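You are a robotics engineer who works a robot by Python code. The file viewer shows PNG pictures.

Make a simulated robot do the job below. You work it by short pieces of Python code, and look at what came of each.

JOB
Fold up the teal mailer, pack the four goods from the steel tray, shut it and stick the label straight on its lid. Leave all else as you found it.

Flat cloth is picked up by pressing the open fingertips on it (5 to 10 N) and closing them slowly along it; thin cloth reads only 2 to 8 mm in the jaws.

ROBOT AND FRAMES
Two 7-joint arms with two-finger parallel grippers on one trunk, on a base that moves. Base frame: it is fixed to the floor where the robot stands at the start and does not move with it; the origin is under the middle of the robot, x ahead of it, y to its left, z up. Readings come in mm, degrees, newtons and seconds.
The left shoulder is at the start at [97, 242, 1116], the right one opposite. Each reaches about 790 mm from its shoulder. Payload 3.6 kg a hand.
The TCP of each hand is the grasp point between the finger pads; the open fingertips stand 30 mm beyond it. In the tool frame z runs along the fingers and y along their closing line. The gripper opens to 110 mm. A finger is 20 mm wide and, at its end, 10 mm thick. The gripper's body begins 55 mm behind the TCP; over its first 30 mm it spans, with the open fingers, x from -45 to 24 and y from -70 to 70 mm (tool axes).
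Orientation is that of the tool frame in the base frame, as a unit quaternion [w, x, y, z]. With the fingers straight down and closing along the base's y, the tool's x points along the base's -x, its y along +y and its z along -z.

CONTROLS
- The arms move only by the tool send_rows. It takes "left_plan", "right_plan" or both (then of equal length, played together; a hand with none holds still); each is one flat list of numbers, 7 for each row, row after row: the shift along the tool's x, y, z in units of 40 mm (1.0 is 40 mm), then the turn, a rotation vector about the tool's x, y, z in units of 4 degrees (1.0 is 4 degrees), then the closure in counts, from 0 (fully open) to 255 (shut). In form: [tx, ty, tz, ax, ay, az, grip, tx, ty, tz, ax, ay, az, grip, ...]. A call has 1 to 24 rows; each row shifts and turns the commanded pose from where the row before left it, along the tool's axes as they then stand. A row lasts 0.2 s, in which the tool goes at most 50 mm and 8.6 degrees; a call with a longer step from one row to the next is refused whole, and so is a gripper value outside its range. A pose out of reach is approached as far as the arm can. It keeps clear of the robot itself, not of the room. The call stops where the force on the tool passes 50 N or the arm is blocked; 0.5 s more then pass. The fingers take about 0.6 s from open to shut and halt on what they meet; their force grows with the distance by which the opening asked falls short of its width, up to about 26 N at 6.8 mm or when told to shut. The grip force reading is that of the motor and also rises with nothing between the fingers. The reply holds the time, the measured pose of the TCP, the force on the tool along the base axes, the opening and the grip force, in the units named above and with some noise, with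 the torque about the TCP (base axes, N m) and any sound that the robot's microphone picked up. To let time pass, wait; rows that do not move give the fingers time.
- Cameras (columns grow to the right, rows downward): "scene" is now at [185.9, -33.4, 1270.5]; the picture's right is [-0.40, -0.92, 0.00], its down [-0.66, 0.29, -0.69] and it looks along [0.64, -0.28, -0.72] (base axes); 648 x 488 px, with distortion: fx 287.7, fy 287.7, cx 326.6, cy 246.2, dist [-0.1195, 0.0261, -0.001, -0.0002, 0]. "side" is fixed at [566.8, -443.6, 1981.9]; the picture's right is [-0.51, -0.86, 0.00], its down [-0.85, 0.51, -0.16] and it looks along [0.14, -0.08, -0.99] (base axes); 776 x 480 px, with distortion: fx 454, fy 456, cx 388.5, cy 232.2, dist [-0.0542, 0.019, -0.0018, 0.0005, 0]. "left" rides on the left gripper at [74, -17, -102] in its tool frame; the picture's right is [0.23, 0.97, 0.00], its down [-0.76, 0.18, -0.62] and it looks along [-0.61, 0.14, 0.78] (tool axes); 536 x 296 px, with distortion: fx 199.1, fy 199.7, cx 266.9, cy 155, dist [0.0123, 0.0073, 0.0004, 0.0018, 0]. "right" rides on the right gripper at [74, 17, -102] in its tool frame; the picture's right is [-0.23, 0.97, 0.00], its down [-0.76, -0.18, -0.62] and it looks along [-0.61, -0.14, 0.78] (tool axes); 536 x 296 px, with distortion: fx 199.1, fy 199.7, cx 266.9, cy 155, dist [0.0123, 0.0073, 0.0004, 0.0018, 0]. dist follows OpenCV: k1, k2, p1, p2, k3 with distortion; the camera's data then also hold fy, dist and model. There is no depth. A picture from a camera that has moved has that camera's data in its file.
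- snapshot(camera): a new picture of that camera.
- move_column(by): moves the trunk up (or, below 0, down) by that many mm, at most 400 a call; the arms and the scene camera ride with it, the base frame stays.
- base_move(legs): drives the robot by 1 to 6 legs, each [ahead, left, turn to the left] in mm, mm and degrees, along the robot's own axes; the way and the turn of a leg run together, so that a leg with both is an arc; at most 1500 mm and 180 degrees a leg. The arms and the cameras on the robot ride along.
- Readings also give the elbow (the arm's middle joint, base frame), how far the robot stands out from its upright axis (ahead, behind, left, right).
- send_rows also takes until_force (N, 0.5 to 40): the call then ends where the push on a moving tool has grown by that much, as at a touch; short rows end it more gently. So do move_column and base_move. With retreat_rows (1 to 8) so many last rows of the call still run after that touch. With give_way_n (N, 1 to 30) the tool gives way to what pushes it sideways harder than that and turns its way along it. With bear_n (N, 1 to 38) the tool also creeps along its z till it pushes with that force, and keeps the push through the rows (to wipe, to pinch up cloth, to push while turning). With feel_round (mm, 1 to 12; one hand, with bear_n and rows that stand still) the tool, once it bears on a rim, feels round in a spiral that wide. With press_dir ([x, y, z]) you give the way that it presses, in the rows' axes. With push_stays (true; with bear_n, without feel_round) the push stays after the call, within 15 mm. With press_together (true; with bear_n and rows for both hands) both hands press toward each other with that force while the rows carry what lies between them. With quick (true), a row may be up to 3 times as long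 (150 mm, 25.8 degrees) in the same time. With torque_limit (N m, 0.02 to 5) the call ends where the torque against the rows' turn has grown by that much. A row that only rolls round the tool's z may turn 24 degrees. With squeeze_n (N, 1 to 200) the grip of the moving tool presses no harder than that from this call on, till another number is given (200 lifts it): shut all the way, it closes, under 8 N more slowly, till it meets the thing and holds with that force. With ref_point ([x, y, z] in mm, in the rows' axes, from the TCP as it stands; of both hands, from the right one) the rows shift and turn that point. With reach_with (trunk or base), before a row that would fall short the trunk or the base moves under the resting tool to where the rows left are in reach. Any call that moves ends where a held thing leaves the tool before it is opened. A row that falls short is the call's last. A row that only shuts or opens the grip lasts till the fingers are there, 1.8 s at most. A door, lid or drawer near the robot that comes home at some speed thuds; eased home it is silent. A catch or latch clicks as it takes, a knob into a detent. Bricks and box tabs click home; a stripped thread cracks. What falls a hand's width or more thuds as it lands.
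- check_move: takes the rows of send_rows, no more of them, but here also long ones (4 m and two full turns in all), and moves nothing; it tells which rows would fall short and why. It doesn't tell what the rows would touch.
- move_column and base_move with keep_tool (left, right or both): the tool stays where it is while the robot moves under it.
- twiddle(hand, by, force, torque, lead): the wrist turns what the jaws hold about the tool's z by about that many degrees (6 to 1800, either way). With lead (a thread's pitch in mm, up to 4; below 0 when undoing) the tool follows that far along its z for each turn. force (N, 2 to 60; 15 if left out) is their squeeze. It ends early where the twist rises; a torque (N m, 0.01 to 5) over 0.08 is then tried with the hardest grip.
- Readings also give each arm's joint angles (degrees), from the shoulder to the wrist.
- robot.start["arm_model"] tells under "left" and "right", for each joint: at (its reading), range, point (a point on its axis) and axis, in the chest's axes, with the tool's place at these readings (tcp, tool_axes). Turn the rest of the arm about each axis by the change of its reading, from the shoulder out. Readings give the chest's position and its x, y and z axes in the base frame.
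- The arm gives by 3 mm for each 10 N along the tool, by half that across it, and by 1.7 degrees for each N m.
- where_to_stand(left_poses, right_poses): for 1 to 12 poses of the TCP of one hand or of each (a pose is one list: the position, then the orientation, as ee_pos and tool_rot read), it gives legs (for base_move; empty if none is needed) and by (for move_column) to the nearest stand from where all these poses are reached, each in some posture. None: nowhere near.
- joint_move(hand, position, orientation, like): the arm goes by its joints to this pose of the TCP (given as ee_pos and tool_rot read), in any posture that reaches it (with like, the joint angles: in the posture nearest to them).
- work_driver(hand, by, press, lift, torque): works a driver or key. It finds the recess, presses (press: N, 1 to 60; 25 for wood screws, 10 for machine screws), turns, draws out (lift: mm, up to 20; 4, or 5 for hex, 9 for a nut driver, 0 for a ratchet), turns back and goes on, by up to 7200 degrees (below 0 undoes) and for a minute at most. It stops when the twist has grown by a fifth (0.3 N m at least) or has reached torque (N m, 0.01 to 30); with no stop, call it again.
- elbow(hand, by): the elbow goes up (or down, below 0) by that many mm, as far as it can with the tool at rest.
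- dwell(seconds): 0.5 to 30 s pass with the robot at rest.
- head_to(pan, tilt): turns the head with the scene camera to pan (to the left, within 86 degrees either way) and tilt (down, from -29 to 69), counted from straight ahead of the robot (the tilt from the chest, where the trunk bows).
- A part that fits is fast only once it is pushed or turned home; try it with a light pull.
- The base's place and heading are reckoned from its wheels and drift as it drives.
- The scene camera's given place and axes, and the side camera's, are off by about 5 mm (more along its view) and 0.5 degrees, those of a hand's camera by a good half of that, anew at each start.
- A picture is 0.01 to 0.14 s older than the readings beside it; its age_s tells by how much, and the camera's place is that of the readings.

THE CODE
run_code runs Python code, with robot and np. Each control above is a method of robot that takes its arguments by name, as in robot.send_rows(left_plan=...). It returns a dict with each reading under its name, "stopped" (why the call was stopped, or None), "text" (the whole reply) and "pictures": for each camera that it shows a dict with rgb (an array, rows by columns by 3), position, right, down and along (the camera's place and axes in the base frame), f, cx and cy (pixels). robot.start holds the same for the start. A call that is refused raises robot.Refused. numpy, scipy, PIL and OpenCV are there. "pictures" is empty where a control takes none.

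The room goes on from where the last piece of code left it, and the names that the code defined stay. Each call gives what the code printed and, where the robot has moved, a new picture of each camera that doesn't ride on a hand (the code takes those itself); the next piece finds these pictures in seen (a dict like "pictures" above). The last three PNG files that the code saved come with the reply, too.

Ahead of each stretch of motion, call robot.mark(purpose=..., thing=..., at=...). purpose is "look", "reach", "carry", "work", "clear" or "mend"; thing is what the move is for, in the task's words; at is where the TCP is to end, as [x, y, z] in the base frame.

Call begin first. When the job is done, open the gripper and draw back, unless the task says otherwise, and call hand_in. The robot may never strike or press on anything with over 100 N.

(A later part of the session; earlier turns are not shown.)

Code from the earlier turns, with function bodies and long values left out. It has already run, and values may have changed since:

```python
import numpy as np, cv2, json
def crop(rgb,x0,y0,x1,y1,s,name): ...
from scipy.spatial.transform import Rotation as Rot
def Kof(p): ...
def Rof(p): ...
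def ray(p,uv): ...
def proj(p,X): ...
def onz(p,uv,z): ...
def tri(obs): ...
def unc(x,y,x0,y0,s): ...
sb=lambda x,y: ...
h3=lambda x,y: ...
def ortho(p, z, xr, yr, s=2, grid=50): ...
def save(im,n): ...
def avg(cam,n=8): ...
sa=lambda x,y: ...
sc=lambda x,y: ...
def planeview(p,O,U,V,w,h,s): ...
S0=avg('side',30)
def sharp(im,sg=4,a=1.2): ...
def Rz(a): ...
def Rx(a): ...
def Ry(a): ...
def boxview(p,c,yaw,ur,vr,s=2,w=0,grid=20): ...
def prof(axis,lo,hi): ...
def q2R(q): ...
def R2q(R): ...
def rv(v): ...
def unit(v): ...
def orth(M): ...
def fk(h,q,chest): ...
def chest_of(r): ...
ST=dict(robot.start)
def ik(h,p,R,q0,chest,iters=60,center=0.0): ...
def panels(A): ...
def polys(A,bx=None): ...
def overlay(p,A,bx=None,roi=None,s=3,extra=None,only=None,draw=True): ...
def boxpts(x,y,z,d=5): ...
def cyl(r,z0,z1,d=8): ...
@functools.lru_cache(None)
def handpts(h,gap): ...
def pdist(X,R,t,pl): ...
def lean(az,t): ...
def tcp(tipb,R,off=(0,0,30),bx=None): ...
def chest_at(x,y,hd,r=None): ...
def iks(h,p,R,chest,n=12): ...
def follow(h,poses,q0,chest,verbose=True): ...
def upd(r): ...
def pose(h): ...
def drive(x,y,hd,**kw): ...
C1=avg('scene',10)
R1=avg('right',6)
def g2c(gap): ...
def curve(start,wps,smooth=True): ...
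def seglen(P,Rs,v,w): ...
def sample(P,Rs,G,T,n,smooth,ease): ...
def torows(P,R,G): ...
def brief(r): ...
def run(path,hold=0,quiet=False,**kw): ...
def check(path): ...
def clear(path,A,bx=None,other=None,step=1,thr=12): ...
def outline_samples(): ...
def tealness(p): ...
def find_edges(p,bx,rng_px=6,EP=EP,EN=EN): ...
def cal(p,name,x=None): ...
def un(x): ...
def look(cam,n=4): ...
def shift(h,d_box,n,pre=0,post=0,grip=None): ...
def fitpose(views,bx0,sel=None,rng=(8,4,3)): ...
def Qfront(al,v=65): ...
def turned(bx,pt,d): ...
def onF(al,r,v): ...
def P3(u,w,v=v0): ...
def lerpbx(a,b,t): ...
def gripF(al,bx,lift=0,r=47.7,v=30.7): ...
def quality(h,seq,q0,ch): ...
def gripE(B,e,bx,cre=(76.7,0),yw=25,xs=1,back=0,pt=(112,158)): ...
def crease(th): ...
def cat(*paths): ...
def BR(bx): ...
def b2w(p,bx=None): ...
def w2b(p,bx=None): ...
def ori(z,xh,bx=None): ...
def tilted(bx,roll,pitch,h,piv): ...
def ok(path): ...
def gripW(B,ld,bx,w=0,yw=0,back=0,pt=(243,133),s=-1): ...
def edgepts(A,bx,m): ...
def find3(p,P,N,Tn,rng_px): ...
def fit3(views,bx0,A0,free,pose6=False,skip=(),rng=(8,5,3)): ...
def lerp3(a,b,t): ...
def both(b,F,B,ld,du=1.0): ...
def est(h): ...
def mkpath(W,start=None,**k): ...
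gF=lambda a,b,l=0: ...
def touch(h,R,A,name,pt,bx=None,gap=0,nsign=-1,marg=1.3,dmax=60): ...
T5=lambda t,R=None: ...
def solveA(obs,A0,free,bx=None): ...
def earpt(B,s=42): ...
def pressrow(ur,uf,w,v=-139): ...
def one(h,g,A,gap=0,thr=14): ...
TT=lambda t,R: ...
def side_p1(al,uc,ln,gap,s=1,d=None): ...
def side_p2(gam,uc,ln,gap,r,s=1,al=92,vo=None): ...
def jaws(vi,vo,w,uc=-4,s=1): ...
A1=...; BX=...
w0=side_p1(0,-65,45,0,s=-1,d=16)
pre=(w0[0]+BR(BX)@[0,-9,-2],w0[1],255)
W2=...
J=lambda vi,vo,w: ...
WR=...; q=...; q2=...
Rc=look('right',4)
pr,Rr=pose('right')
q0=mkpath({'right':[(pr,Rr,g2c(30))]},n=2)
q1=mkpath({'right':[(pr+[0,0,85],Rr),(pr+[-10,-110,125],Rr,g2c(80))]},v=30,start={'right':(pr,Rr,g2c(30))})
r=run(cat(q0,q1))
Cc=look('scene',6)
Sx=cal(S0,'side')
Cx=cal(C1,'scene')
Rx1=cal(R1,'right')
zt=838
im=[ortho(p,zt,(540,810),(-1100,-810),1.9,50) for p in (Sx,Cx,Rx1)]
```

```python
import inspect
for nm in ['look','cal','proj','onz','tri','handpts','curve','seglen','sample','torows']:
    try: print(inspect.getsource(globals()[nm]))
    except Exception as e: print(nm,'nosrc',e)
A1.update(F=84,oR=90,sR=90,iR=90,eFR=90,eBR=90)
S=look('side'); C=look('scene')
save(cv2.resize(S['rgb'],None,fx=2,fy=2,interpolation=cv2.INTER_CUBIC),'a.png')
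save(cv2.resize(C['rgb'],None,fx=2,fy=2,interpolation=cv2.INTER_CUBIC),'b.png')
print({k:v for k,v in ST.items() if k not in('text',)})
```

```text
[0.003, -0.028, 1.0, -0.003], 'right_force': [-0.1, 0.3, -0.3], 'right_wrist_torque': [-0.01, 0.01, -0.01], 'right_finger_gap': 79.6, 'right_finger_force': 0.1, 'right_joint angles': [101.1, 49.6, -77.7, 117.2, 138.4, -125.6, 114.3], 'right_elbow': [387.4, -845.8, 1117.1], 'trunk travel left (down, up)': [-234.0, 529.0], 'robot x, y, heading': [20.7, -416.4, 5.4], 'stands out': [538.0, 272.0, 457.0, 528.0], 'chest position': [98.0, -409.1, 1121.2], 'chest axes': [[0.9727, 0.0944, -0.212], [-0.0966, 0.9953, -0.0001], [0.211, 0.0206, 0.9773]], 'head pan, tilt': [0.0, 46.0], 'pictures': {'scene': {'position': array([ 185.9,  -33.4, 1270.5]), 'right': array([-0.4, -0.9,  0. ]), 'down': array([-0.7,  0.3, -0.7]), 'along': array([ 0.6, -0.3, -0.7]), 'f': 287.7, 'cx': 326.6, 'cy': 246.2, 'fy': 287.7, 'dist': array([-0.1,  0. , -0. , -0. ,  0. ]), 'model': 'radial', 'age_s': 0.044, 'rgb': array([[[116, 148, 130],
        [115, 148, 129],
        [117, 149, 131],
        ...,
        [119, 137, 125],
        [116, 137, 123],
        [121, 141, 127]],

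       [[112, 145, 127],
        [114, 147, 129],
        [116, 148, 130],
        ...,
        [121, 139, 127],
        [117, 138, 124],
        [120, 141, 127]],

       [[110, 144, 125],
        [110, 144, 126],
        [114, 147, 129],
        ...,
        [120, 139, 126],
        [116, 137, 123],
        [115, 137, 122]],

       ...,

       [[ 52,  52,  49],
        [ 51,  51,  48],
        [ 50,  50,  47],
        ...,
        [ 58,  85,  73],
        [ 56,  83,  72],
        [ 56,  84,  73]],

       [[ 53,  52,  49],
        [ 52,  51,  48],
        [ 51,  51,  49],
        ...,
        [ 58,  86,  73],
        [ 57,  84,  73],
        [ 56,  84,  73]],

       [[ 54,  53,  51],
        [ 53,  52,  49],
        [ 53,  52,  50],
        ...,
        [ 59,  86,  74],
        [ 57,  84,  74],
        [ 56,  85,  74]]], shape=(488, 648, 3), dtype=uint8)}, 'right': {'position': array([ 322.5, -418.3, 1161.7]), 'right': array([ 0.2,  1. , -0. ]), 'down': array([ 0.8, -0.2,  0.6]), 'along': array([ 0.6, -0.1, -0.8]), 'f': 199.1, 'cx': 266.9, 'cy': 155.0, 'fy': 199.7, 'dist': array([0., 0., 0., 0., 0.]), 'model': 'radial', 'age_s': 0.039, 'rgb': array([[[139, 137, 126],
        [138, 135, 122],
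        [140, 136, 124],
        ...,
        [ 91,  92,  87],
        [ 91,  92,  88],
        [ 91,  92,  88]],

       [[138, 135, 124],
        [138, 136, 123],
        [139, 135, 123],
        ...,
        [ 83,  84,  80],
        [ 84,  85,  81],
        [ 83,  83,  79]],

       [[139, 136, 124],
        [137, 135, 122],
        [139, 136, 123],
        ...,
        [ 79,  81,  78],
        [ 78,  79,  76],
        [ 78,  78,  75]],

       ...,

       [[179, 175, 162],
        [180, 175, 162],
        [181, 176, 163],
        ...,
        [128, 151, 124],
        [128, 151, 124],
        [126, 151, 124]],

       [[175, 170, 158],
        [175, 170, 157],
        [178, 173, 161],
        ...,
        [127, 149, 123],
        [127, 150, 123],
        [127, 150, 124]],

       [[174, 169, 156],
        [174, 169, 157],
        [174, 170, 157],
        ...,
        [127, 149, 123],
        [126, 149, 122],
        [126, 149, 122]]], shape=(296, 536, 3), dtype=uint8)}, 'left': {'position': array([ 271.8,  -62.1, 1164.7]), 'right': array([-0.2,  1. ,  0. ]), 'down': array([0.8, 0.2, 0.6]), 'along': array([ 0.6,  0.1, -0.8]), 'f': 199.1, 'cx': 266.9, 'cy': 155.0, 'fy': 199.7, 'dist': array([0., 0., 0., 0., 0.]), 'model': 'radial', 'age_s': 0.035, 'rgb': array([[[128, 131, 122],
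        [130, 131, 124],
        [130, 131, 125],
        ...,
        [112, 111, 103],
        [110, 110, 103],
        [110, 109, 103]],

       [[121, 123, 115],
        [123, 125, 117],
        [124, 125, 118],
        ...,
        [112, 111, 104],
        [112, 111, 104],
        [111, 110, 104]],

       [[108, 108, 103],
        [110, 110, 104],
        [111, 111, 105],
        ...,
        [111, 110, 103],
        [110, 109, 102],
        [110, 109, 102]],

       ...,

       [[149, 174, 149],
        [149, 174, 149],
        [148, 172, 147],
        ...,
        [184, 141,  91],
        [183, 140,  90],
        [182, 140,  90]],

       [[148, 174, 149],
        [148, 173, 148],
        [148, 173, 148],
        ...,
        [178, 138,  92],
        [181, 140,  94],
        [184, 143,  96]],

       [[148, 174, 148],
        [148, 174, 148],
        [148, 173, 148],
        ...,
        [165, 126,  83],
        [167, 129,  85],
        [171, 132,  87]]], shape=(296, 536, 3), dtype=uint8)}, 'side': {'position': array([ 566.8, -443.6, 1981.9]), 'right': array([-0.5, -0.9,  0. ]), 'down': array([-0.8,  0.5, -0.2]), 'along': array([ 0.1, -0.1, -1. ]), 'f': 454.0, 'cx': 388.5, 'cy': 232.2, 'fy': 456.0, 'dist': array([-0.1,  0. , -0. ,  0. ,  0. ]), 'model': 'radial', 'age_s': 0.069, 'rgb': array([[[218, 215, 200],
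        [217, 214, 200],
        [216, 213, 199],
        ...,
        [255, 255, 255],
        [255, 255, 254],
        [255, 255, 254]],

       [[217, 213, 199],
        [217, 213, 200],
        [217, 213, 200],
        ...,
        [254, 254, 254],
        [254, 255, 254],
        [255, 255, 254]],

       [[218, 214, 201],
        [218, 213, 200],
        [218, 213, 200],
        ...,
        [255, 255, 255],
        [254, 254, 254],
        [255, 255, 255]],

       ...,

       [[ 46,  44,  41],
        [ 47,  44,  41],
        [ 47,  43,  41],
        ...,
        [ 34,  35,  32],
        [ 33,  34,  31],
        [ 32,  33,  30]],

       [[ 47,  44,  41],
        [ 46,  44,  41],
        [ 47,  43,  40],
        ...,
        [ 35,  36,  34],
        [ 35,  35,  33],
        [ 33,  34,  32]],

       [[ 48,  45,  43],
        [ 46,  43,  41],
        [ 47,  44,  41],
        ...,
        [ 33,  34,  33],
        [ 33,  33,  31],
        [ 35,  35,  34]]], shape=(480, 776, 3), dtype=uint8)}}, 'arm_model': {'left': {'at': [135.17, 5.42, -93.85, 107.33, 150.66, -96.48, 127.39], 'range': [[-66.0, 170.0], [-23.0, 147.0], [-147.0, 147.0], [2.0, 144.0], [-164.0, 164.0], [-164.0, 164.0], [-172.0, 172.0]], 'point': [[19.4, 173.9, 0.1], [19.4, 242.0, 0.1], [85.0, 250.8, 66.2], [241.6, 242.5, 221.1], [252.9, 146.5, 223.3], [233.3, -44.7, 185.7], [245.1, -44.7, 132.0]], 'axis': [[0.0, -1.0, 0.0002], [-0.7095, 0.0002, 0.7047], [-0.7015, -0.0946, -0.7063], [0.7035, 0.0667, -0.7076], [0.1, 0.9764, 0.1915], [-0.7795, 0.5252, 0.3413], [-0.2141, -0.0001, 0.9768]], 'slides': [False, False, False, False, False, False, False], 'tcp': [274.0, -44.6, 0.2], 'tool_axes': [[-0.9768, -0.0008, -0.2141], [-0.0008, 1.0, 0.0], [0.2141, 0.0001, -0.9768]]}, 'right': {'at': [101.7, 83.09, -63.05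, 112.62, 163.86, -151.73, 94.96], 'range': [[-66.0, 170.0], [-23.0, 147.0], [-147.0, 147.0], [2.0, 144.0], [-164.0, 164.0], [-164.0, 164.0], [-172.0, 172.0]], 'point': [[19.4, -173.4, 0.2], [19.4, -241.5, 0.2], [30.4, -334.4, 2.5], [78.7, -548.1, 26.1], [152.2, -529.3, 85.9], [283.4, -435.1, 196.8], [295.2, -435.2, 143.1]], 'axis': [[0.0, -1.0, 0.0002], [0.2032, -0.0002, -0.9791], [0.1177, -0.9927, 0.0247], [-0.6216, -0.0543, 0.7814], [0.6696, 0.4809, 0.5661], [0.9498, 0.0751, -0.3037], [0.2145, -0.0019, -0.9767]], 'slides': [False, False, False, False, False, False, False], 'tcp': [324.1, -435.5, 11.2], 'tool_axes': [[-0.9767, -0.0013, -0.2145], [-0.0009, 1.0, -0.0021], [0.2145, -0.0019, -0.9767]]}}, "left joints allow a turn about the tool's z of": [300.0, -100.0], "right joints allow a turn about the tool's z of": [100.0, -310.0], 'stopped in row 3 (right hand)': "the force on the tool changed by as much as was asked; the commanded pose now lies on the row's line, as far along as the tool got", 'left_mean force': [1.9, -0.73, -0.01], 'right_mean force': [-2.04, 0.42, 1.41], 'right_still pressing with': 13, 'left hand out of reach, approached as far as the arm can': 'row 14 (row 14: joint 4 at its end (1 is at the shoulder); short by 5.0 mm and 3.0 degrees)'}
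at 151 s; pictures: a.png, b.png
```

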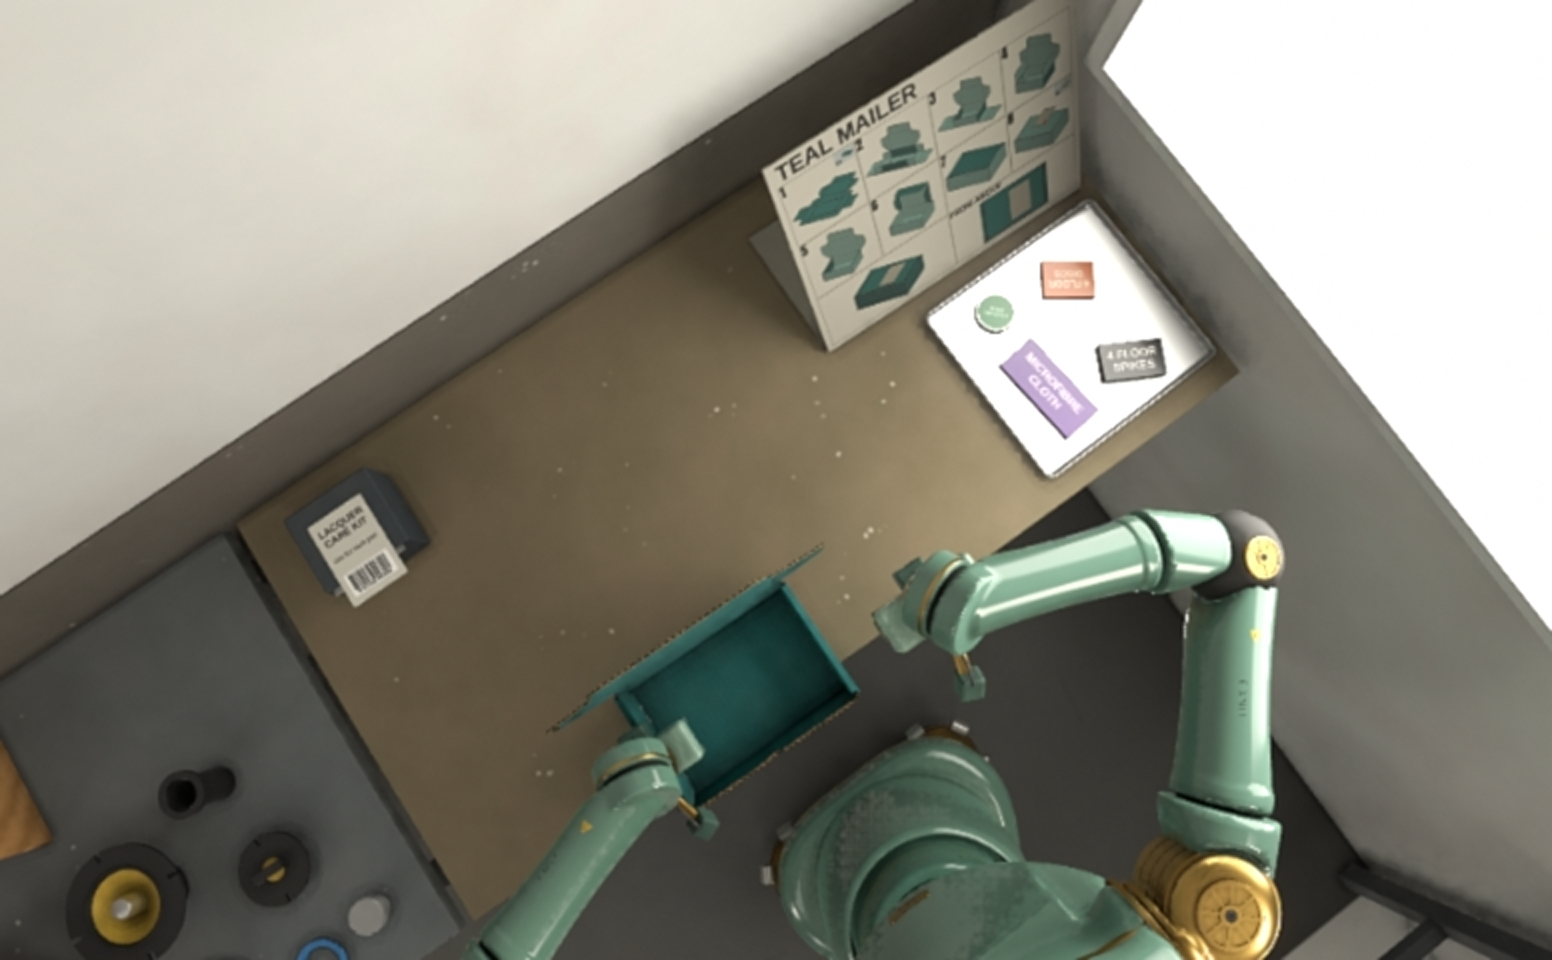

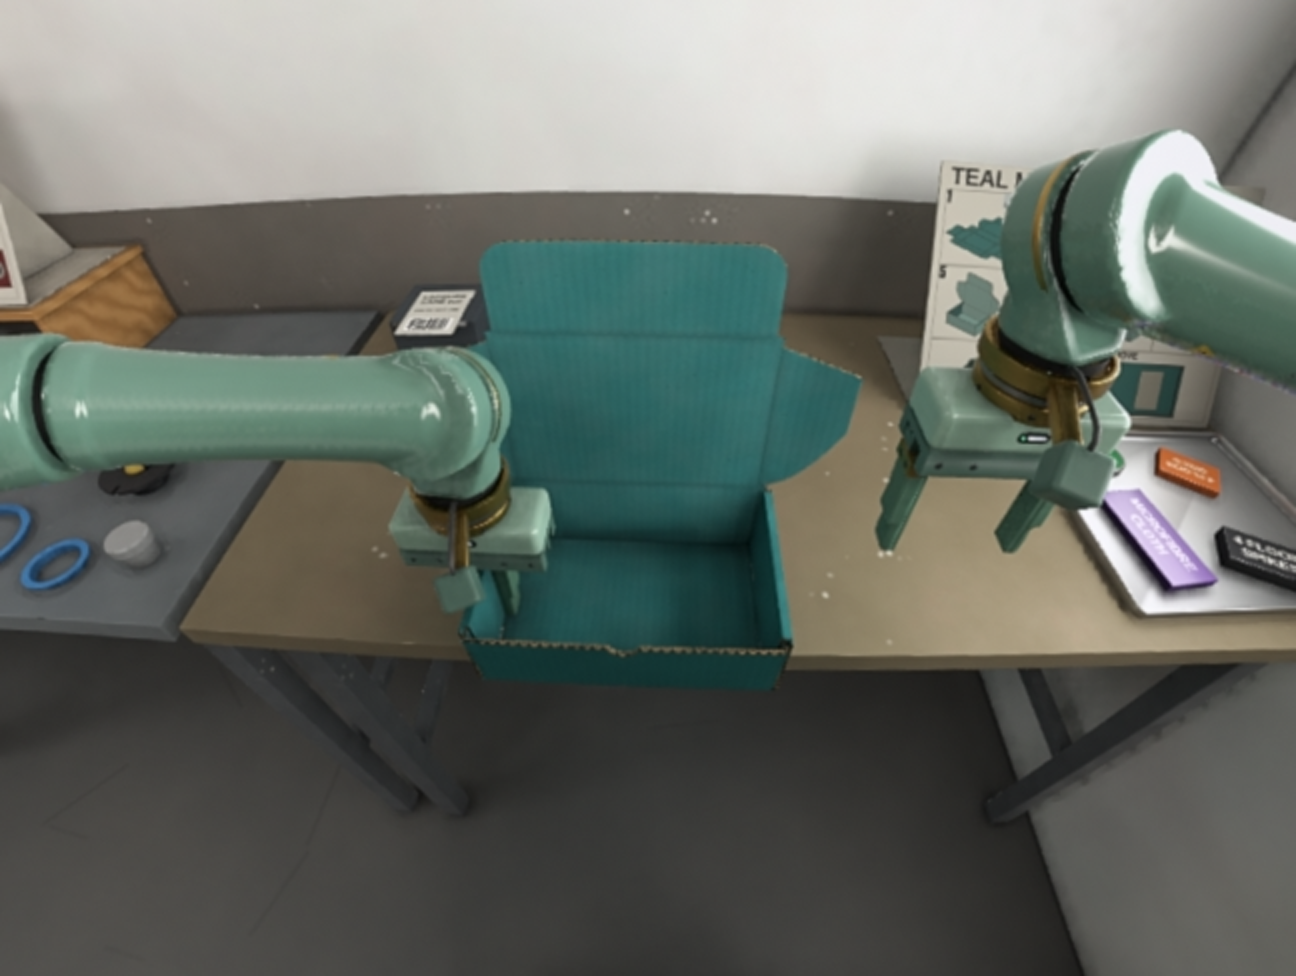

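```python
S=look('side',8)
crop(S['rgb'],370,0,560,180,7,'a.png')
crop(S['rgb'],135,225,225,310,10,'b.png')
crop(C['rgb'],185,135,255,180,14,'c.png')
```

```text
at 151 s; pictures: a.png, b.png, c.png
```

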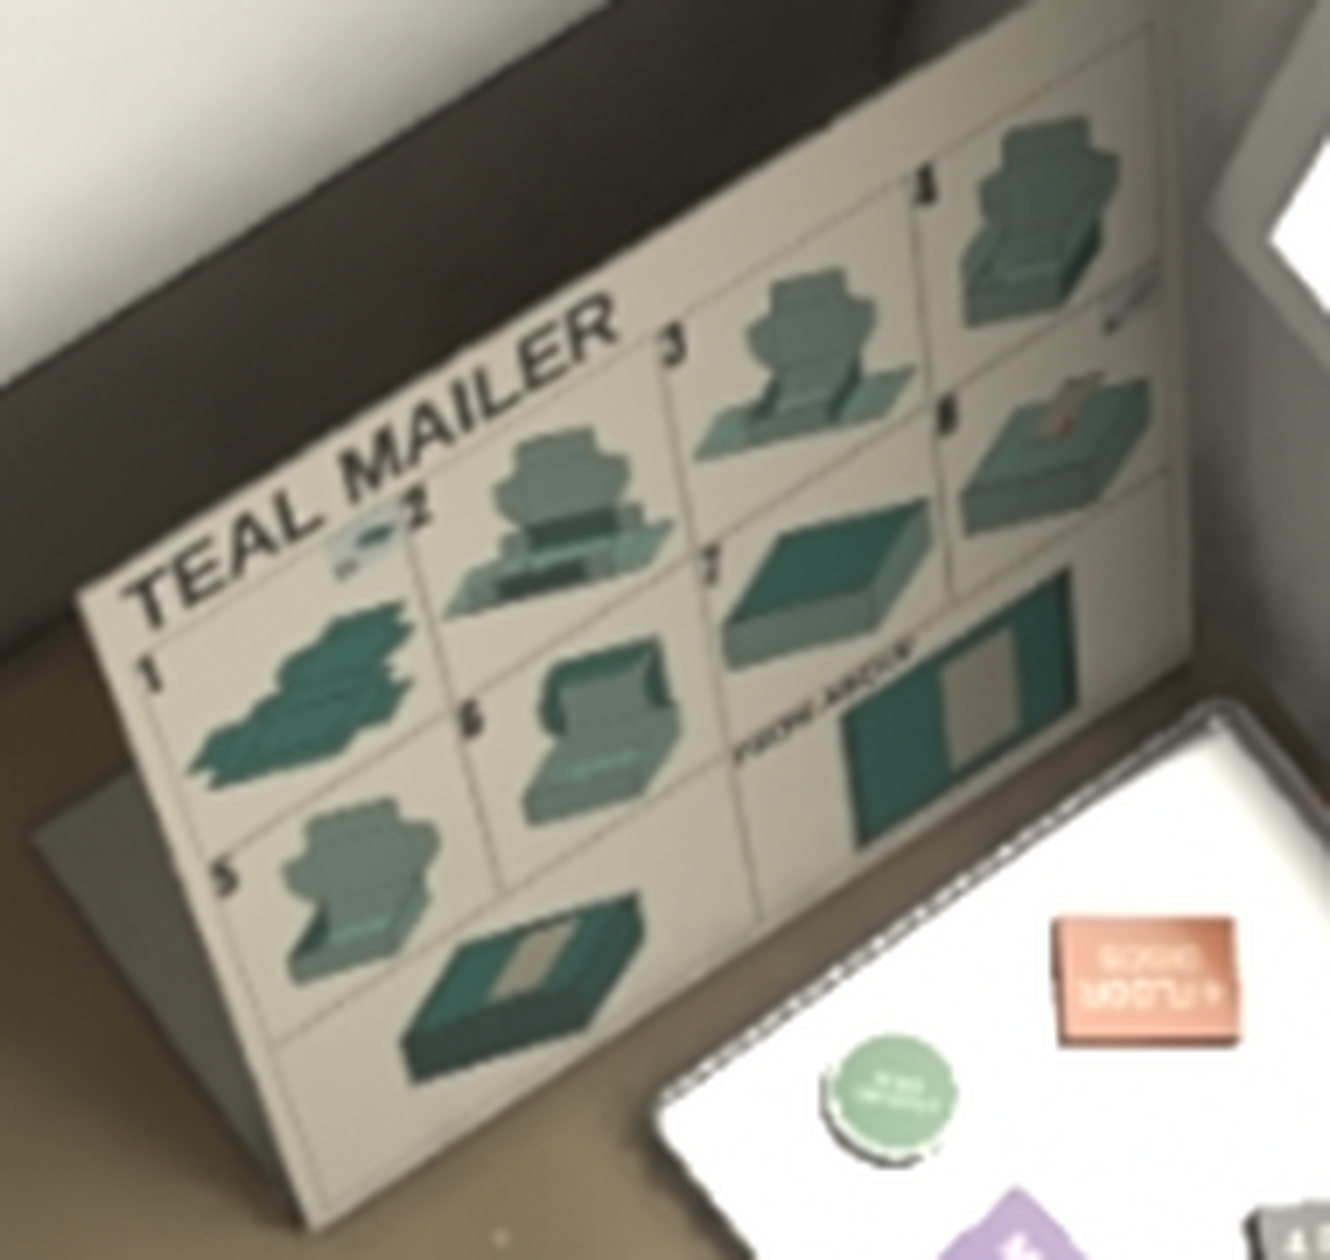

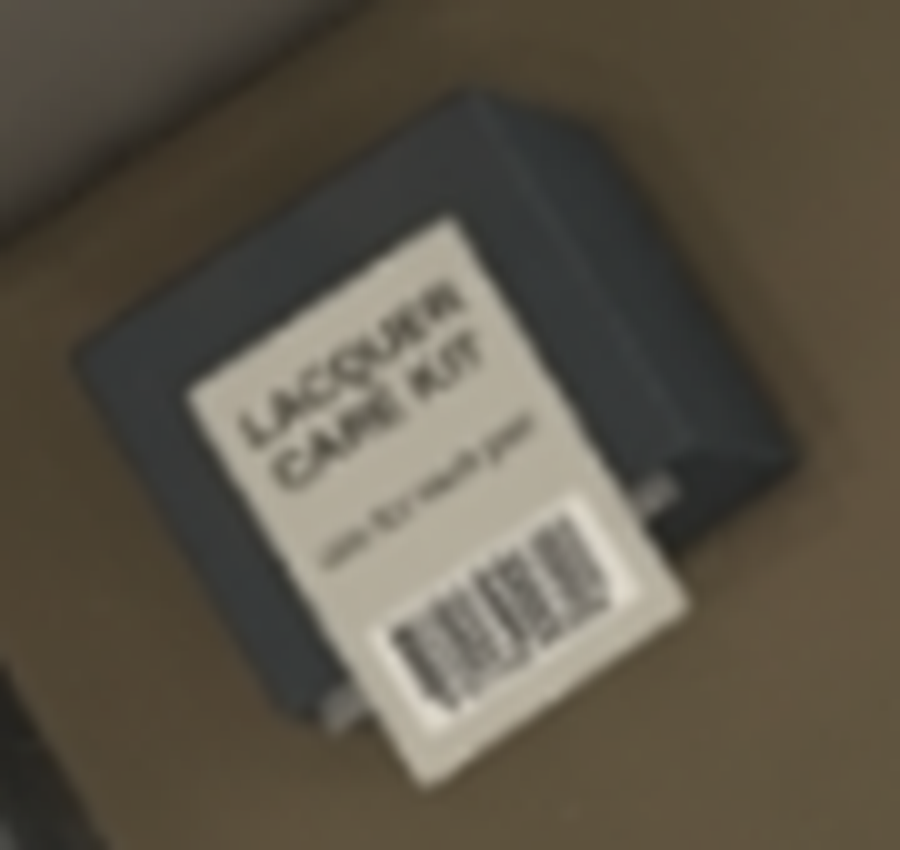

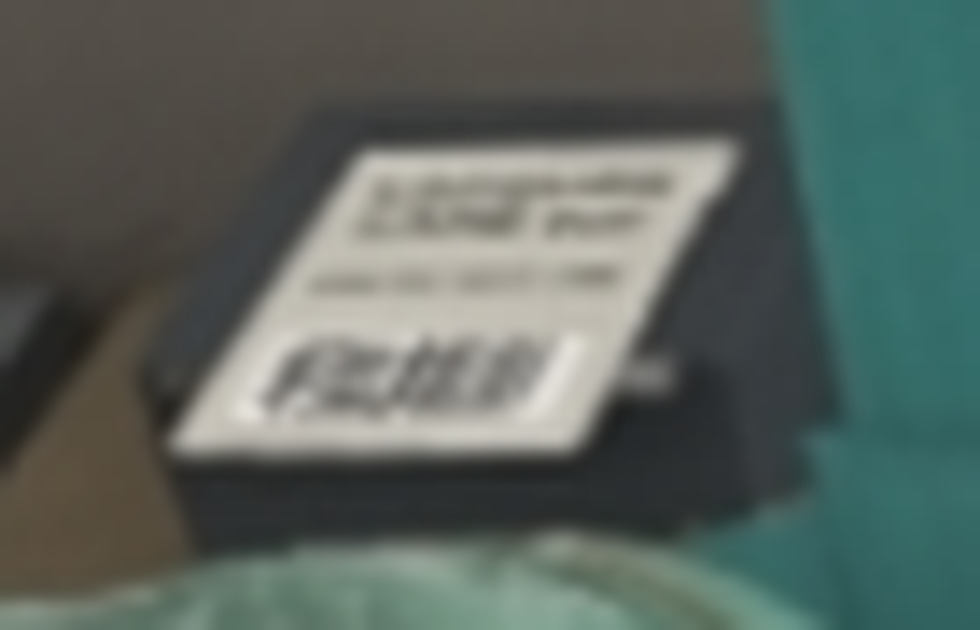

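```python
np.set_printoptions(precision=1,suppress=True)
def gW(s,A,lam=18,pt=(103,37),back=0,bx=None,cam=1):
    Rp,t,_=panels(A)['wL' if s>0 else 'wR']; l=np.radians(lam)
    z=Rp@np.array([-np.cos(l),-s*np.sin(l),0]); R=ori(z,Rp@np.array([0,cam*s,0.]),bx)
    return tcp(Rp@np.array([151.5+pt[0],s*(109.5+pt[1]),0])+t-z*back,R,bx=bx),R
def gT(s,A,r=42,vt=82,back=0,bx=None,yw=0):
    Rp,t,_=panels(A)['T']; y=np.radians(yw)
    z=Rp@np.array([np.sin(y),-s*np.cos(y),0]); R=ori(z,Rp@np.array([-1,0,0.]),bx)
    return tcp(Rp@np.array([301.5+r,s*vt,0])+t-z*back,R,bx=bx),R
def AA(th,w,T=1,B=84): return dict(A1,B=B,lid=180-th-B,wL=w,wR=w,T=T)
def vbox(a,l,dy=0):
    x0,y0,h0=ST['robot x, y, heading']; return {'c':Rz(h0)@np.array([a,l,0])+[x0,y0,821],'yaw':h0+dy}
def seqs(bx):
    out={}
    for h,s in(('left',1),('right',-1)):
        q=[gW(s,AA(93,2),back=45,bx=bx),gW(s,AA(93,2),bx=bx),gW(s,AA(90,48),bx=bx),gW(s,AA(80,95),bx=bx),gW(s,AA(55,95),bx=bx),gW(s,AA(35,95),bx=bx),gW(s,AA(35,95),back=40,bx=bx)]
        out[h]=q
    out['left']+=[gT(1,AA(35,88,0),back=50,bx=bx),gT(1,AA(35,88,0),bx=bx),gT(1,AA(38,88,50),bx=bx),gT(1,AA(30,88,95),bx=bx),gT(1,AA(20,88,95),bx=bx),gT(1,AA(20,88,95),back=50,bx=bx)]
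    Rv=ori([0,0,-1],[-1,0,0],bx)
    out['right']+=[(tcp((-100,-170,170),Rv,bx=bx),Rv),(tcp((-45,0,150),Rv,bx=bx),Rv),(tcp((-55,0,77),Rv,bx=bx),Rv),(tcp((40,-20,77),Rv,bx=bx),Rv)]
    return out
def chk(W):
    pl={}
    n=max(len(v) for v in W.values())
    for h,q in W.items():
        q=[pose(h)]+[x[:2] for x in q]; q+= [q[-1]]*(n+1-len(q))
        pl[h+'_plan']=[x for row in torows(np.array([a[0] for a in q]),np.array([a[1] for a in q]),np.zeros(len(q))) for x in row]
    return robot.check_move(**pl)['text']
ch=chest_of(ST)
for a,l in((515,0),(545,0),(570,0)):
    bx=vbox(a,l); W=seqs(bx); print('---',a,l)
    for h in W:
        print(h,chk({h:W[h]}))
        print('   ',quality(h,W[h],ST[h+'_joint angles'],ch)[:2])
```

```text
--- 515 0
left left hand would fall short: row 7, 8, 9 (row 7: joint 4, 7 at its end (1 is at the shoulder); short by 11.0 mm and 0.0 degrees; another posture of the arm reaches the last pose; with reach_with the robot looks for a place from which the rows are in reach)
    (np.float64(41.4), np.float64(2.0))
right right hand would fall short: row 7, 8, 9, 10, 11 (row 7: joint 4 at its end (1 is at the shoulder); short by 9.0 mm and 0.0 degrees; another posture of the arm reaches the last pose; with reach_with the robot looks for a place from which the rows are in reach)
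    (np.float64(344.5), np.float64(2.0))
--- 545 0
left left hand would fall short: row 8 (row 8: joint 4 at its end (1 is at the shoulder); short by 74.0 mm and 97.0 degrees; another posture of the arm reaches the last pose; with reach_with the robot looks for a place from which the rows are in reach)
    (np.float64(43.0), np.float64(2.0))
right every row is in reach
    (np.float64(364.7), np.float64(2.0))
--- 570 0
left left hand would fall short: row 8, 9 (row 8: joint 3, 7 at its end (1 is at the shoulder); short by 16.0 mm and 20.0 degrees; another posture of the arm reaches the last pose; with reach_with the robot looks for a place from which the rows are in reach)
    (np.float64(44.2), np.float64(2.0))
right every row is in reach
    (np.float64(0.2), np.float64(6.8))
at 151 s; pictures: scene, side
```

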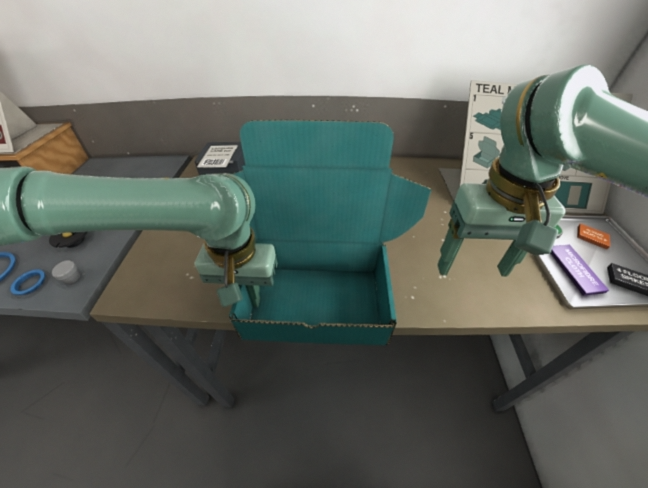

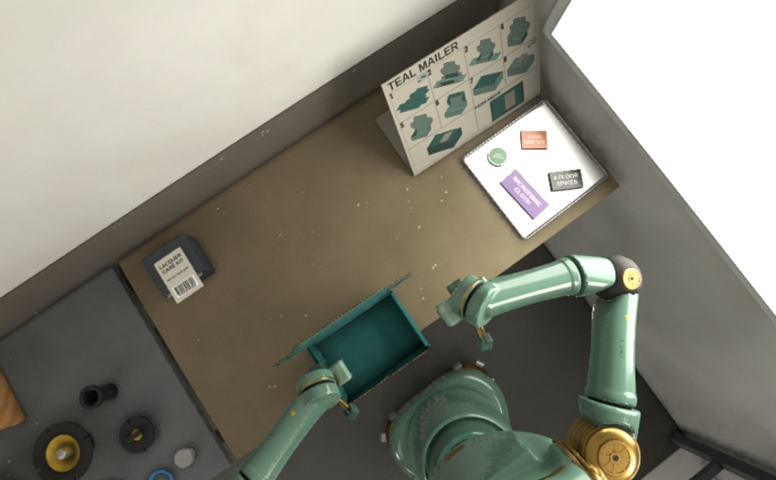

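```python
bx=vbox(565,0); W=seqs(bx)
for h in W:
    follow(h,W[h],ST[h+'_joint angles'],ch); print()
for i in (7,9,10,11):
    print(i)
    for _,q,el in iks('left',*W['left'][i],ch,14): print('   ',np.round(q),np.round(el))
```

```text
left [ 658. -186. 1070.] q [ 108.   17.  -67.   40.  141. -132.  -12.] worst 0.0 elbow [ 390.  -74. 1159.]
left [ 658. -200. 1027.] q [ 102.   18.  -65.   47.  134. -126.  -12.] worst 0.0 elbow [ 391.  -68. 1128.]
left [ 620. -219. 1027.] q [ 104.   31.  -75.   83.  120. -106.   43.] worst 0.0 elbow [ 360.   -3. 1131.]
left [ 589. -257. 1017.] q [ 112.   29.  -90.  101.  105. -104.  111.] worst 0.0 elbow [ 364.  -16. 1165.]
left [ 545. -261.  977.] q [ 102.   33.  -95.  127.   71. -112.  137.] worst 0.1 elbow [ 355.    6. 1113.]
left [ 524. -263.  933.] q [  67.   33.  -83.  130.   26. -120.  128.] worst 0.2 elbow [307.   1. 961.]
left [ 486. -268.  945.] q [  52.   29.  -71.  138.   20. -125.  117.] worst 0.1 elbow [269. -20. 903.]
left [ 496. -209. 1006.] q [ 129.   49. -145.  102. -118.  -73.  170.] worst 44.0 elbow [ 276.   76. 1195.]
left [ 500. -259. 1006.] q [ 127.   42. -145.  104. -113.  -67.  170.] worst 34.9 elbow [ 303.   52. 1198.]
left [ 498. -259.  979.] q [ 112.   50. -129.  102. -133.  -58.  139.] worst 1.3 elbow [ 287.   80. 1134.]
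left [ 510. -258.  932.] q [  99.   49. -121.   95. -139.  -60.   87.] worst 0.0 elbow [ 295.   73. 1090.]
left [ 506. -258.  906.] q [  95.   48. -120.   92. -138.  -61.   75.] worst 0.0 elbow [ 297.   68. 1075.]
left [ 501. -208.  906.] q [  96.   53. -121.   90. -139.  -70.   81.] worst 0.0 elbow [ 276.   86. 1079.]

right [ 690. -524. 1070.] q [ 108.   17.  -67.   41.  141. -132.  -12.] worst 0.1 elbow [ 449. -685. 1159.]
right [ 687. -510. 1027.] q [ 102.   18.  -65.   48.  134. -126.  -12.] worst 0.0 elbow [ 450. -691. 1128.]
right [ 646. -498. 1027.] q [ 104.   32.  -75.   84.  120. -106.   43.] worst 0.0 elbow [ 432. -760. 1131.]
right [ 609. -467. 1017.] q [ 112.   29.  -90.  102.  105. -104.  111.] worst 0.0 elbow [ 434. -746. 1165.]
right [ 565. -471.  977.] q [ 102.   34.  -95.  127.   71. -112.  137.] worst 0.1 elbow [ 429. -768. 1113.]
right [ 544. -473.  933.] q [  67.   33.  -83.  131.   26. -120.  128.] worst 0.2 elbow [ 381. -772.  961.]
right [ 506. -475.  945.] q [  56.   31.  -75.  138.   24. -128.  123.] worst 0.1 elbow [ 354. -764.  919.]
right [ 500. -542. 1021.] q [ 118.   42.  -92.  112.  142. -115.  108.] worst 0.2 elbow [ 399. -812. 1184.]
right [ 538. -367. 1001.] q [ 115.   10.  -93.   82.  138. -110.  107.] worst 0.0 elbow [ 447. -642. 1182.]
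right [ 528. -368.  928.] q [ 105.   11.  -94.   86.  126. -105.  108.] worst 0.0 elbow [ 453. -648. 1133.]
right [ 625. -379.  928.] q [ 100.    4.  -86.   58.  123. -112.   90.] worst 0.0 elbow [ 451. -611. 1110.]

7
    [ 104.   61. -112.  101.   -3.   62.   -8.] [ 241.  110. 1110.]
    [ 104.   61. -112.  101.   -3.   62.   -8.] [ 241.  110. 1110.]
    [  37.   13.    8.  101.  144. -118.  -68.] [238. -78. 854.]
    [ 37.  35. -12. 101. 149. -88. -91.] [213.  19. 894.]
    [ 75.  62. -76. 101. -25.  61.  10.] [ 222.  110. 1047.]
    [ 69.  61. -67. 101. -30.  62.  14.] [ 219.  108. 1032.]
    [  36.   15.    6.  101. -111.  114.   34.] [234. -66. 856.]
    [ 37.  31.  -8. 101. 147. -92. -87.] [216.   4. 884.]
    [-51. 132.  29. 101.  20.  73. -34.] [ 278.   76. 1192.]
9
    [  34.   10.    2.  102. -114.  109.  -13.] [226. -96. 842.]
    [ -57.  139.   31.  102. -112.  -69.  130.] [ 312.   49. 1182.]
    [ -56.  140.   29.  102. -110.  -70.  129.] [ 315.   44. 1187.]
    [ 111.   51. -129.  102. -133.  -58.  139.] [ 287.   80. 1134.]
    [  34.    3.    8.  102.  136. -120. -116.] [ 234. -131.  839.]
    [  34.   21.   -8.  102.  137.  -93. -133.] [219. -44. 857.]
10
    [ 43.  41. -38.  95. 155. -69. 142.] [223.  37. 917.]
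    [  32.   12.   -1.   95. -113.  107.  -75.] [219. -92. 840.]
    [ 105.   46. -130.   95. -130.  -63.   83.] [ 306.   64. 1110.]
    [ 42.  40. -36.  95. 153. -71. 144.] [222.  33. 912.]
    [ 36.  30. -21.  95. -84.  83. -72.] [215.  -8. 875.]
    [  32.   12.   -1.   95. -112.  107.  -75.] [218. -91. 840.]
    [ -64.  144.   30.   95. -108.  -75.   74.] [ 335.   30. 1155.]
    [ 100.   49. -122.   95. -138.  -60.   87.] [ 296.   72. 1092.]
    [ 43.  40. -37.  95. 154. -70. 143.] [222.  35. 915.]
    [  80.   53.  -94.   95.  -12.   56. -107.] [ 267.   82. 1036.]
    [ 36.  30. -22.  95. 144. -82. 155.] [215.  -5. 877.]
11
    [ 38.  36. -32.  92. 151. -74. 133.] [212.  19. 894.]
    [ 38.  37. -33.  92. 151. -74. 133.] [212.  20. 895.]
    [  30.   14.   -4.   92. -108.  103.  -88.] [207. -80. 838.]
    [  31.    0.   11.   92.  135. -125.  170.] [ 220. -148.  831.]
    [  35.  -13.   25.   92.  142. -154. -170.] [ 242. -209.  845.]
    [  30.   12.   -2.   92. -111.  106.  -89.] [208. -89. 836.]
    [ 31.  20. -10.  92. -99.  95. -86.] [205. -53. 847.]
    [ 32.  23. -14.  92. 140. -91. 148.] [205. -39. 853.]
    [  64.   51.  -75.   92.  -28.   58. -109.] [249.  73. 988.]
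at 151 s; pictures: none, as the robot has not moved
```

```python
def gT(s,A,r=47,vt=84,back=0,bx=None,yw=12,cam=1):
    Rp,t,_=panels(A)['T']; y=np.radians(yw)
    z=Rp@np.array([np.sin(y),-s*np.cos(y),0]); R=ori(z,Rp@np.array([cam,0,0.]),bx)
    return tcp(Rp@np.array([301.5+r,s*vt,0])+t-z*back,R,bx=bx),R
def onlid(A,d,v,R,h=2,bx=None):
    Rp,t,_=panels(A)['lid']; return tcp(Rp@np.array([151.5+d,v,-1.3-h])+t,R,bx=bx),R
def seqs(bx):
    out={}; k=dict(lam=13,pt=(102,42),bx=bx)
    for h,s in(('left',1),('right',-1)):
        out[h]=[gW(s,AA(93,2),back=45,**k),gW(s,AA(93,2),**k),gW(s,AA(90,48),**k),gW(s,AA(78,95),**k),gW(s,AA(48,95),**k),gW(s,AA(48,95),back=40,**k)]
    Rm=ori([0.25,-0.6,-0.75],[-1,0,0],bx)
    out['left']+=[(tcp((-55,175,215),Rm,bx=bx),Rm),gT(1,AA(48,88,0),back=50,bx=bx),gT(1,AA(48,88,0),bx=bx),gT(1,AA(44,88,50),bx=bx),gT(1,AA(32,88,97),bx=bx),gT(1,AA(21,88,97),bx=bx),gT(1,AA(21,88,97),back=50,bx=bx)]
    Rv=ori([0,0,-1],[-1,0,0],bx); Rl=ori(lean(-90,25),[-1,0,0],bx)
    out['right']+=[(tcp((-45,-175,215),Rv,bx=bx),Rv),onlid(AA(44,88,50),70,-60,Rv,10,bx),onlid(AA(21,88,50),100,-50,Rv,2,bx),onlid(AA(0,88,50),130,-20,Rv,0,bx),(tcp((40,-20,77),Rv,bx=bx),Rv)]
    return out
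for a,l in((545,20),):
    bx=vbox(a,l); W=seqs(bx); print('---',a,l)
    for h in W:
        print(h,chk({h:W[h]}))
        follow(h,W[h],ST[h+'_joint angles'],ch)
```

```text
--- 545 20
left every row is in reach
left [ 637. -169. 1070.] q [ 110.   23.  -75.   52.  145. -131.   -7.] worst 0.0 elbow [ 378.  -44. 1166.]
left [ 636. -179. 1027.] q [ 105.   24.  -74.   57.  139. -125.   -9.] worst 0.0 elbow [ 378.  -37. 1138.]
left [ 596. -199. 1027.] q [ 108.   35.  -82.   86.  127. -108.   45.] worst 0.0 elbow [ 349.   13. 1151.]
left [ 561. -239. 1014.] q [ 115.   33.  -93.  107.  109. -103.  112.] worst 0.0 elbow [ 349.    6. 1175.]
left [ 512. -244.  960.] q [  99.   37.  -98.  135.   66. -116.  142.] worst 0.1 elbow [ 341.   25. 1099.]
left [ 480. -248.  983.] q [ 100.   37.  -94.  142.   77. -128.  151.] worst 0.1 elbow [ 343.   22. 1105.]
left [ 481. -159. 1059.] q [ 96.  68. -66. 118. 131. -81.  78.] worst 0.3 elbow [ 209.  125. 1113.]
left [ 510. -187. 1029.] q [  44.   26.   -5.   88.  162. -108.  110.] worst 0.7 elbow [252. -18. 891.]
left [ 508. -236. 1037.] q [  43.   19.   -6.   94.  153. -103.  111.] worst 0.0 elbow [258. -49. 878.]
left [ 487. -238.  995.] q [  41.   21.   -7.   96.  153. -114.   63.] worst 0.0 elbow [248. -44. 873.]
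left [ 491. -238.  938.] q [  35.   22.   -7.   98.  139. -110.   -0.] worst 0.0 elbow [224. -41. 861.]
left [ 486. -239.  910.] q [  31.   22.   -7.   99.  136. -107.  -16.] worst 0.0 elbow [205. -41. 852.]
left [ 484. -190.  920.] q [  32.   30.   -7.   96.  145. -107.  -19.] worst 0.0 elbow [199.  -0. 873.]
right every row is in reach
right [ 668. -504. 1070.] q [ 110.   19.  -74.   51.  144. -130.   -4.] worst 0.1 elbow [ 447. -691. 1165.]
right [ 666. -494. 1027.] q [ 104.   20.  -73.   56.  137. -124.   -6.] worst 0.0 elbow [ 449. -697. 1137.]
right [ 623. -482. 1027.] q [ 108.   29.  -82.   85.  126. -108.   49.] worst 0.0 elbow [ 435. -748. 1152.]
right [ 581. -449. 1014.] q [ 116.   27.  -94.  104.  109. -103.  115.] worst 0.0 elbow [ 434. -735. 1183.]
right [ 532. -454.  960.] q [ 103.   29. -101.  131.   71. -119.  150.] worst 0.1 elbow [ 439. -744. 1116.]
right [ 499. -456.  983.] q [ 106.   28.  -99.  137.   82. -129.  159.] worst 0.1 elbow [ 440. -738. 1130.]
right [ 533. -524. 1066.] q [ 126.   36.  -96.   99.  149. -116.  102.] worst 0.1 elbow [ 404. -781. 1222.]
right [ 609. -401.  982.] q [ 109.   10.  -90.   67.  133. -114.   95.] worst 0.0 elbow [ 452. -643. 1152.]
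right [ 558. -396.  964.] q [ 108.   14.  -91.   83.  131. -111.  105.] worst 0.0 elbow [ 452. -665. 1147.]
right [ 518. -369.  927.] q [ 105.   12.  -93.   89.  126. -106.  111.] worst 0.0 elbow [ 453. -651. 1130.]
right [ 603. -361.  928.] q [ 101.    4.  -88.   62.  124. -112.   95.] worst 0.0 elbow [ 451. -608. 1112.]
at 151 s; pictures: scene, side
```

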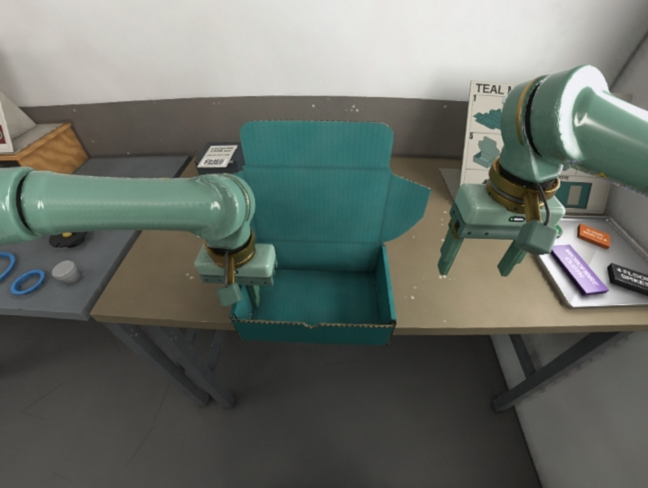

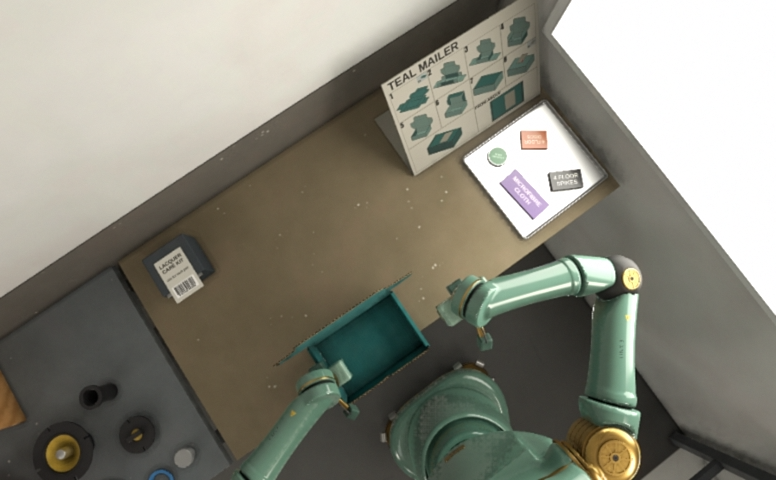

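```python
Sx=look('side',8); Cx=look('scene',8)
# label corners by triangulation
sp=[unc(188,392,135,225,10),unc(450,215,135,225,10),unc(692,607,135,225,10),unc(425,792,135,225,10)]
cp=[unc(358,152,185,135,14),unc(742,141,185,135,14),unc(580,455,185,135,14),unc(165,455,185,135,14)]
LC=[]
for a,b in zip(sp,cp):
    X,e=tri([(Sx,a),(Cx,b)]); LC.append(X); print(X,e)
LC=np.array(LC); print([np.linalg.norm(LC[i]-LC[(i+1)%4]).round(1) for i in range(4)])
bx=vbox(545,20); W=seqs(bx); L=W['left']
q5=follow('left',L[:6],ST['left_joint angles'],ch,False)[-1]
def fine(h,seq,q0,ch,n=4):
    p0,R0=fk(h,q0,ch)[:2]; out=[]
    for p,R in seq:
        d=Rot.from_matrix(R0.T@R).as_rotvec()
        out+=[(p0+(p-p0)*k/n,R0@rv(d*k/n)) for k in range(1,n+1)]; p0,R0=p,R
    return follow(h,out,q0,ch)
print('direct'); qs=fine('left',[L[7]],q5,ch,8); qs=follow('left',L[8:],qs[-1],ch)
Rm=ori([0.75,-0.65,0.05],[-0.6,-0.6,-0.6],bx)
print('via'); qs=fine('left',[(tcp((-60,165,185),Rm,bx=bx),Rm),L[7]],q5,ch,4); qs=follow('left',L[8:],qs[-1],ch)
```

```text
[937.8   0.7 895. ] [1.4, 1.4]
[943.6 -77.4 896.3] [0.5, 0.5]
[829.8 -84.2 892. ] [0.4, 0.4]
[823.   -7.3 893.4] [0.2, 0.2]
[np.float64(78.3), np.float64(114.0), np.float64(77.2), np.float64(115.1)]
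direct
left [ 484. -240.  989.] q [  95.   47.  -82.  140.   78. -105.  134.] worst 0.1 elbow [ 307.   62. 1093.]
left [ 487. -233.  995.] q [ 91.  54. -73. 135.  86. -86. 120.] worst 0.0 elbow [ 272.   89. 1086.]
left [ 491. -225. 1001.] q [ 87.  59. -68. 128.  99. -72. 105.] worst 0.0 elbow [ 247.  104. 1081.]
left [ 495. -218. 1006.] q [ 83.  62. -64. 120. 118. -65.  90.] worst 0.0 elbow [ 233.  111. 1072.]
left [ 499. -210. 1012.] q [ 74.  61. -56. 111. 138. -67.  79.] worst 0.0 elbow [ 230.  108. 1050.]
left [ 503. -202. 1018.] q [ 62.  55. -43. 102. 152. -77.  79.] worst 0.1 elbow [ 233.   92. 1008.]
left [ 506. -195. 1024.] q [ 49.  41. -22.  94. 158. -93.  93.] worst 0.1 elbow [241.  46. 940.]
left [ 510. -187. 1029.] q [  44.   26.   -6.   88.  162. -108.  109.] worst 1.4 elbow [251. -16. 892.]
left [ 508. -236. 1037.] q [  43.   20.   -6.   94.  153. -103.  111.] worst 0.0 elbow [258. -48. 878.]
left [ 487. -238.  995.] q [  41.   21.   -7.   96.  153. -114.   63.] worst 0.0 elbow [248. -44. 873.]
left [ 491. -238.  938.] q [  35.   22.   -7.   98.  139. -110.   -0.] worst 0.0 elbow [224. -41. 861.]
left [ 486. -239.  910.] q [  31.   22.   -7.   99.  136. -107.  -16.] worst 0.0 elbow [205. -41. 852.]
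left [ 484. -190.  920.] q [  32.   30.   -7.   96.  145. -107.  -19.] worst 0.0 elbow [199.  -0. 873.]
via
left [ 475. -228.  989.] q [  80.   52.  -77.  142.   52. -103.  130.] worst 38.9 elbow [ 271.   81. 1043.]
left [ 471. -209.  994.] q [ 63.  67. -64. 142.  31. -69. 121.] worst 55.3 elbow [ 189.  120. 1034.]
left [ 466. -189.  999.] q [ 41.  75. -47. 142.   6. -36. 128.] worst 46.4 elbow [ 129.  135. 1039.]
left [ 462. -169. 1004.] q [  5.  67. -12. 138. -14.  -9. 132.] worst 0.9 elbow [ 78. 118. 986.]
left [ 474. -174. 1011.] q [ 53.  81. -58. 130.  13.   9. 131.] worst 0.0 elbow [ 123.  142. 1072.]
left [ 486. -178. 1017.] q [  97.   76. -101.  118.   -4.   34.  160.] worst 0.0 elbow [ 166.  138. 1103.]
left [ 498. -183. 1023.] q [ 109.   66. -116.  103.   -2.   60.  167.] worst 0.0 elbow [ 219.  121. 1123.]
left [ 510. -187. 1029.] q [ 110.   53. -124.   88.    0.   88.  169.] worst 0.0 elbow [ 276.   88. 1130.]
left [ 508. -236. 1037.] q [ 114.   49. -127.   94.    9.   79.  168.] worst 0.0 elbow [ 293.   74. 1144.]
left [ 487. -238.  995.] q [ 100.   54. -108.   96.  -14.   72.  132.] worst 0.0 elbow [ 275.   89. 1099.]
left [ 491. -238.  938.] q [ 81.  57. -88.  98. -33.  60.  91.] worst 0.0 elbow [ 252.   95. 1048.]
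left [ 486. -239.  910.] q [ 74.  57. -83.  99. -36.  57.  80.] worst 0.0 elbow [ 242.   95. 1028.]
left [ 484. -190.  920.] q [ 73.  62. -80.  96. -38.  66.  77.] worst 0.0 elbow [ 221.  109. 1037.]
at 151 s; pictures: none, as the robot has not moved
```

```python
for uv in((480,362),(458,366),(392,415),(384,437),(450,370),(420,390)):
    print(uv,[np.round(onz(Sx,uv,z)[:2]) for z in(60,300,600)])
crop(Sx['rgb'],360,300,560,480,6,'a.png')
ch2=chest_at(135,-488,4.5)
def Rv_(az): # upright hand, tool x pointing to azimuth az (world deg)
    a=np.radians(az); x=np.array([np.cos(a),np.sin(a),0]); z=np.array([0,0,-1.]); return np.array([x,np.cross(z,x),z]).T
G={'cloth':((628,-894),190.5),'spikes':((603,-1010),156),'discs':((739,-997),150),'tin':((750,-889),200)}
q=ST['right_joint angles']
seq=[(np.array([615,-640,984.]),Rv_(184))]
q0,e,a=ik('right',*seq[0],q,ch2,60,.2)
for k,(c,az) in G.items():
    seq+=[(np.array([*c,940.]),Rv_(az)),(np.array([*c,855.]),Rv_(az))]
_=follow('right',seq,q0,ch2)
```

```text
(480, 362) [array([ 167., -652.]), array([ 217., -626.]), array([ 279., -593.])]
(458, 366) [array([ 200., -565.]), array([ 246., -550.]), array([ 303., -531.])]
(392, 415) [array([ 173., -231.]), array([ 222., -258.]), array([ 283., -291.])]
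(384, 437) [array([ 115., -159.]), array([ 171., -195.]), array([ 242., -239.])]
(450, 370) [array([ 204., -528.]), array([ 249., -518.]), array([ 305., -504.])]
(420, 390) [array([ 199., -380.]), array([ 245., -388.]), array([ 302., -398.])]
right [ 615. -640.  984.] q [ 109.   46.  -88.  113.  136. -116.  108.] worst 0.0 elbow [ 503. -905. 1146.]
right [ 628. -894.  940.] q [ 101.   78.  -86.  104.  128. -113.   57.] worst 0.0 elbow [  365. -1014.  1116.]
right [ 628. -894.  855.] q [ 87.  77. -85. 103. 114. -97.  49.] worst 0.0 elbow [  368. -1012.  1093.]
right [  603. -1010.   940.] q [  91.   88.  -76.   93.  127. -114.   71.] worst 0.0 elbow [  315. -1029.  1116.]
right [  603. -1010.   855.] q [ 79.  87. -79.  91. 116. -94.  62.] worst 0.0 elbow [  320. -1027.  1104.]
right [ 739. -997.  940.] q [  94.   59.  -71.   54.  120. -120.   69.] worst 0.0 elbow [ 453. -960. 1100.]
right [ 739. -997.  855.] q [  83.   57.  -68.   52.  112. -106.   61.] worst 0.0 elbow [ 453. -955. 1063.]
right [ 750. -889.  940.] q [  92.   55.  -70.   69.  123. -122.   39.] worst 0.0 elbow [ 469. -945. 1091.]
right [ 750. -889.  855.] q [  83.   54.  -71.   67.  113. -108.   31.] worst 0.0 elbow [ 466. -942. 1057.]
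at 151 s; pictures: a.png
```

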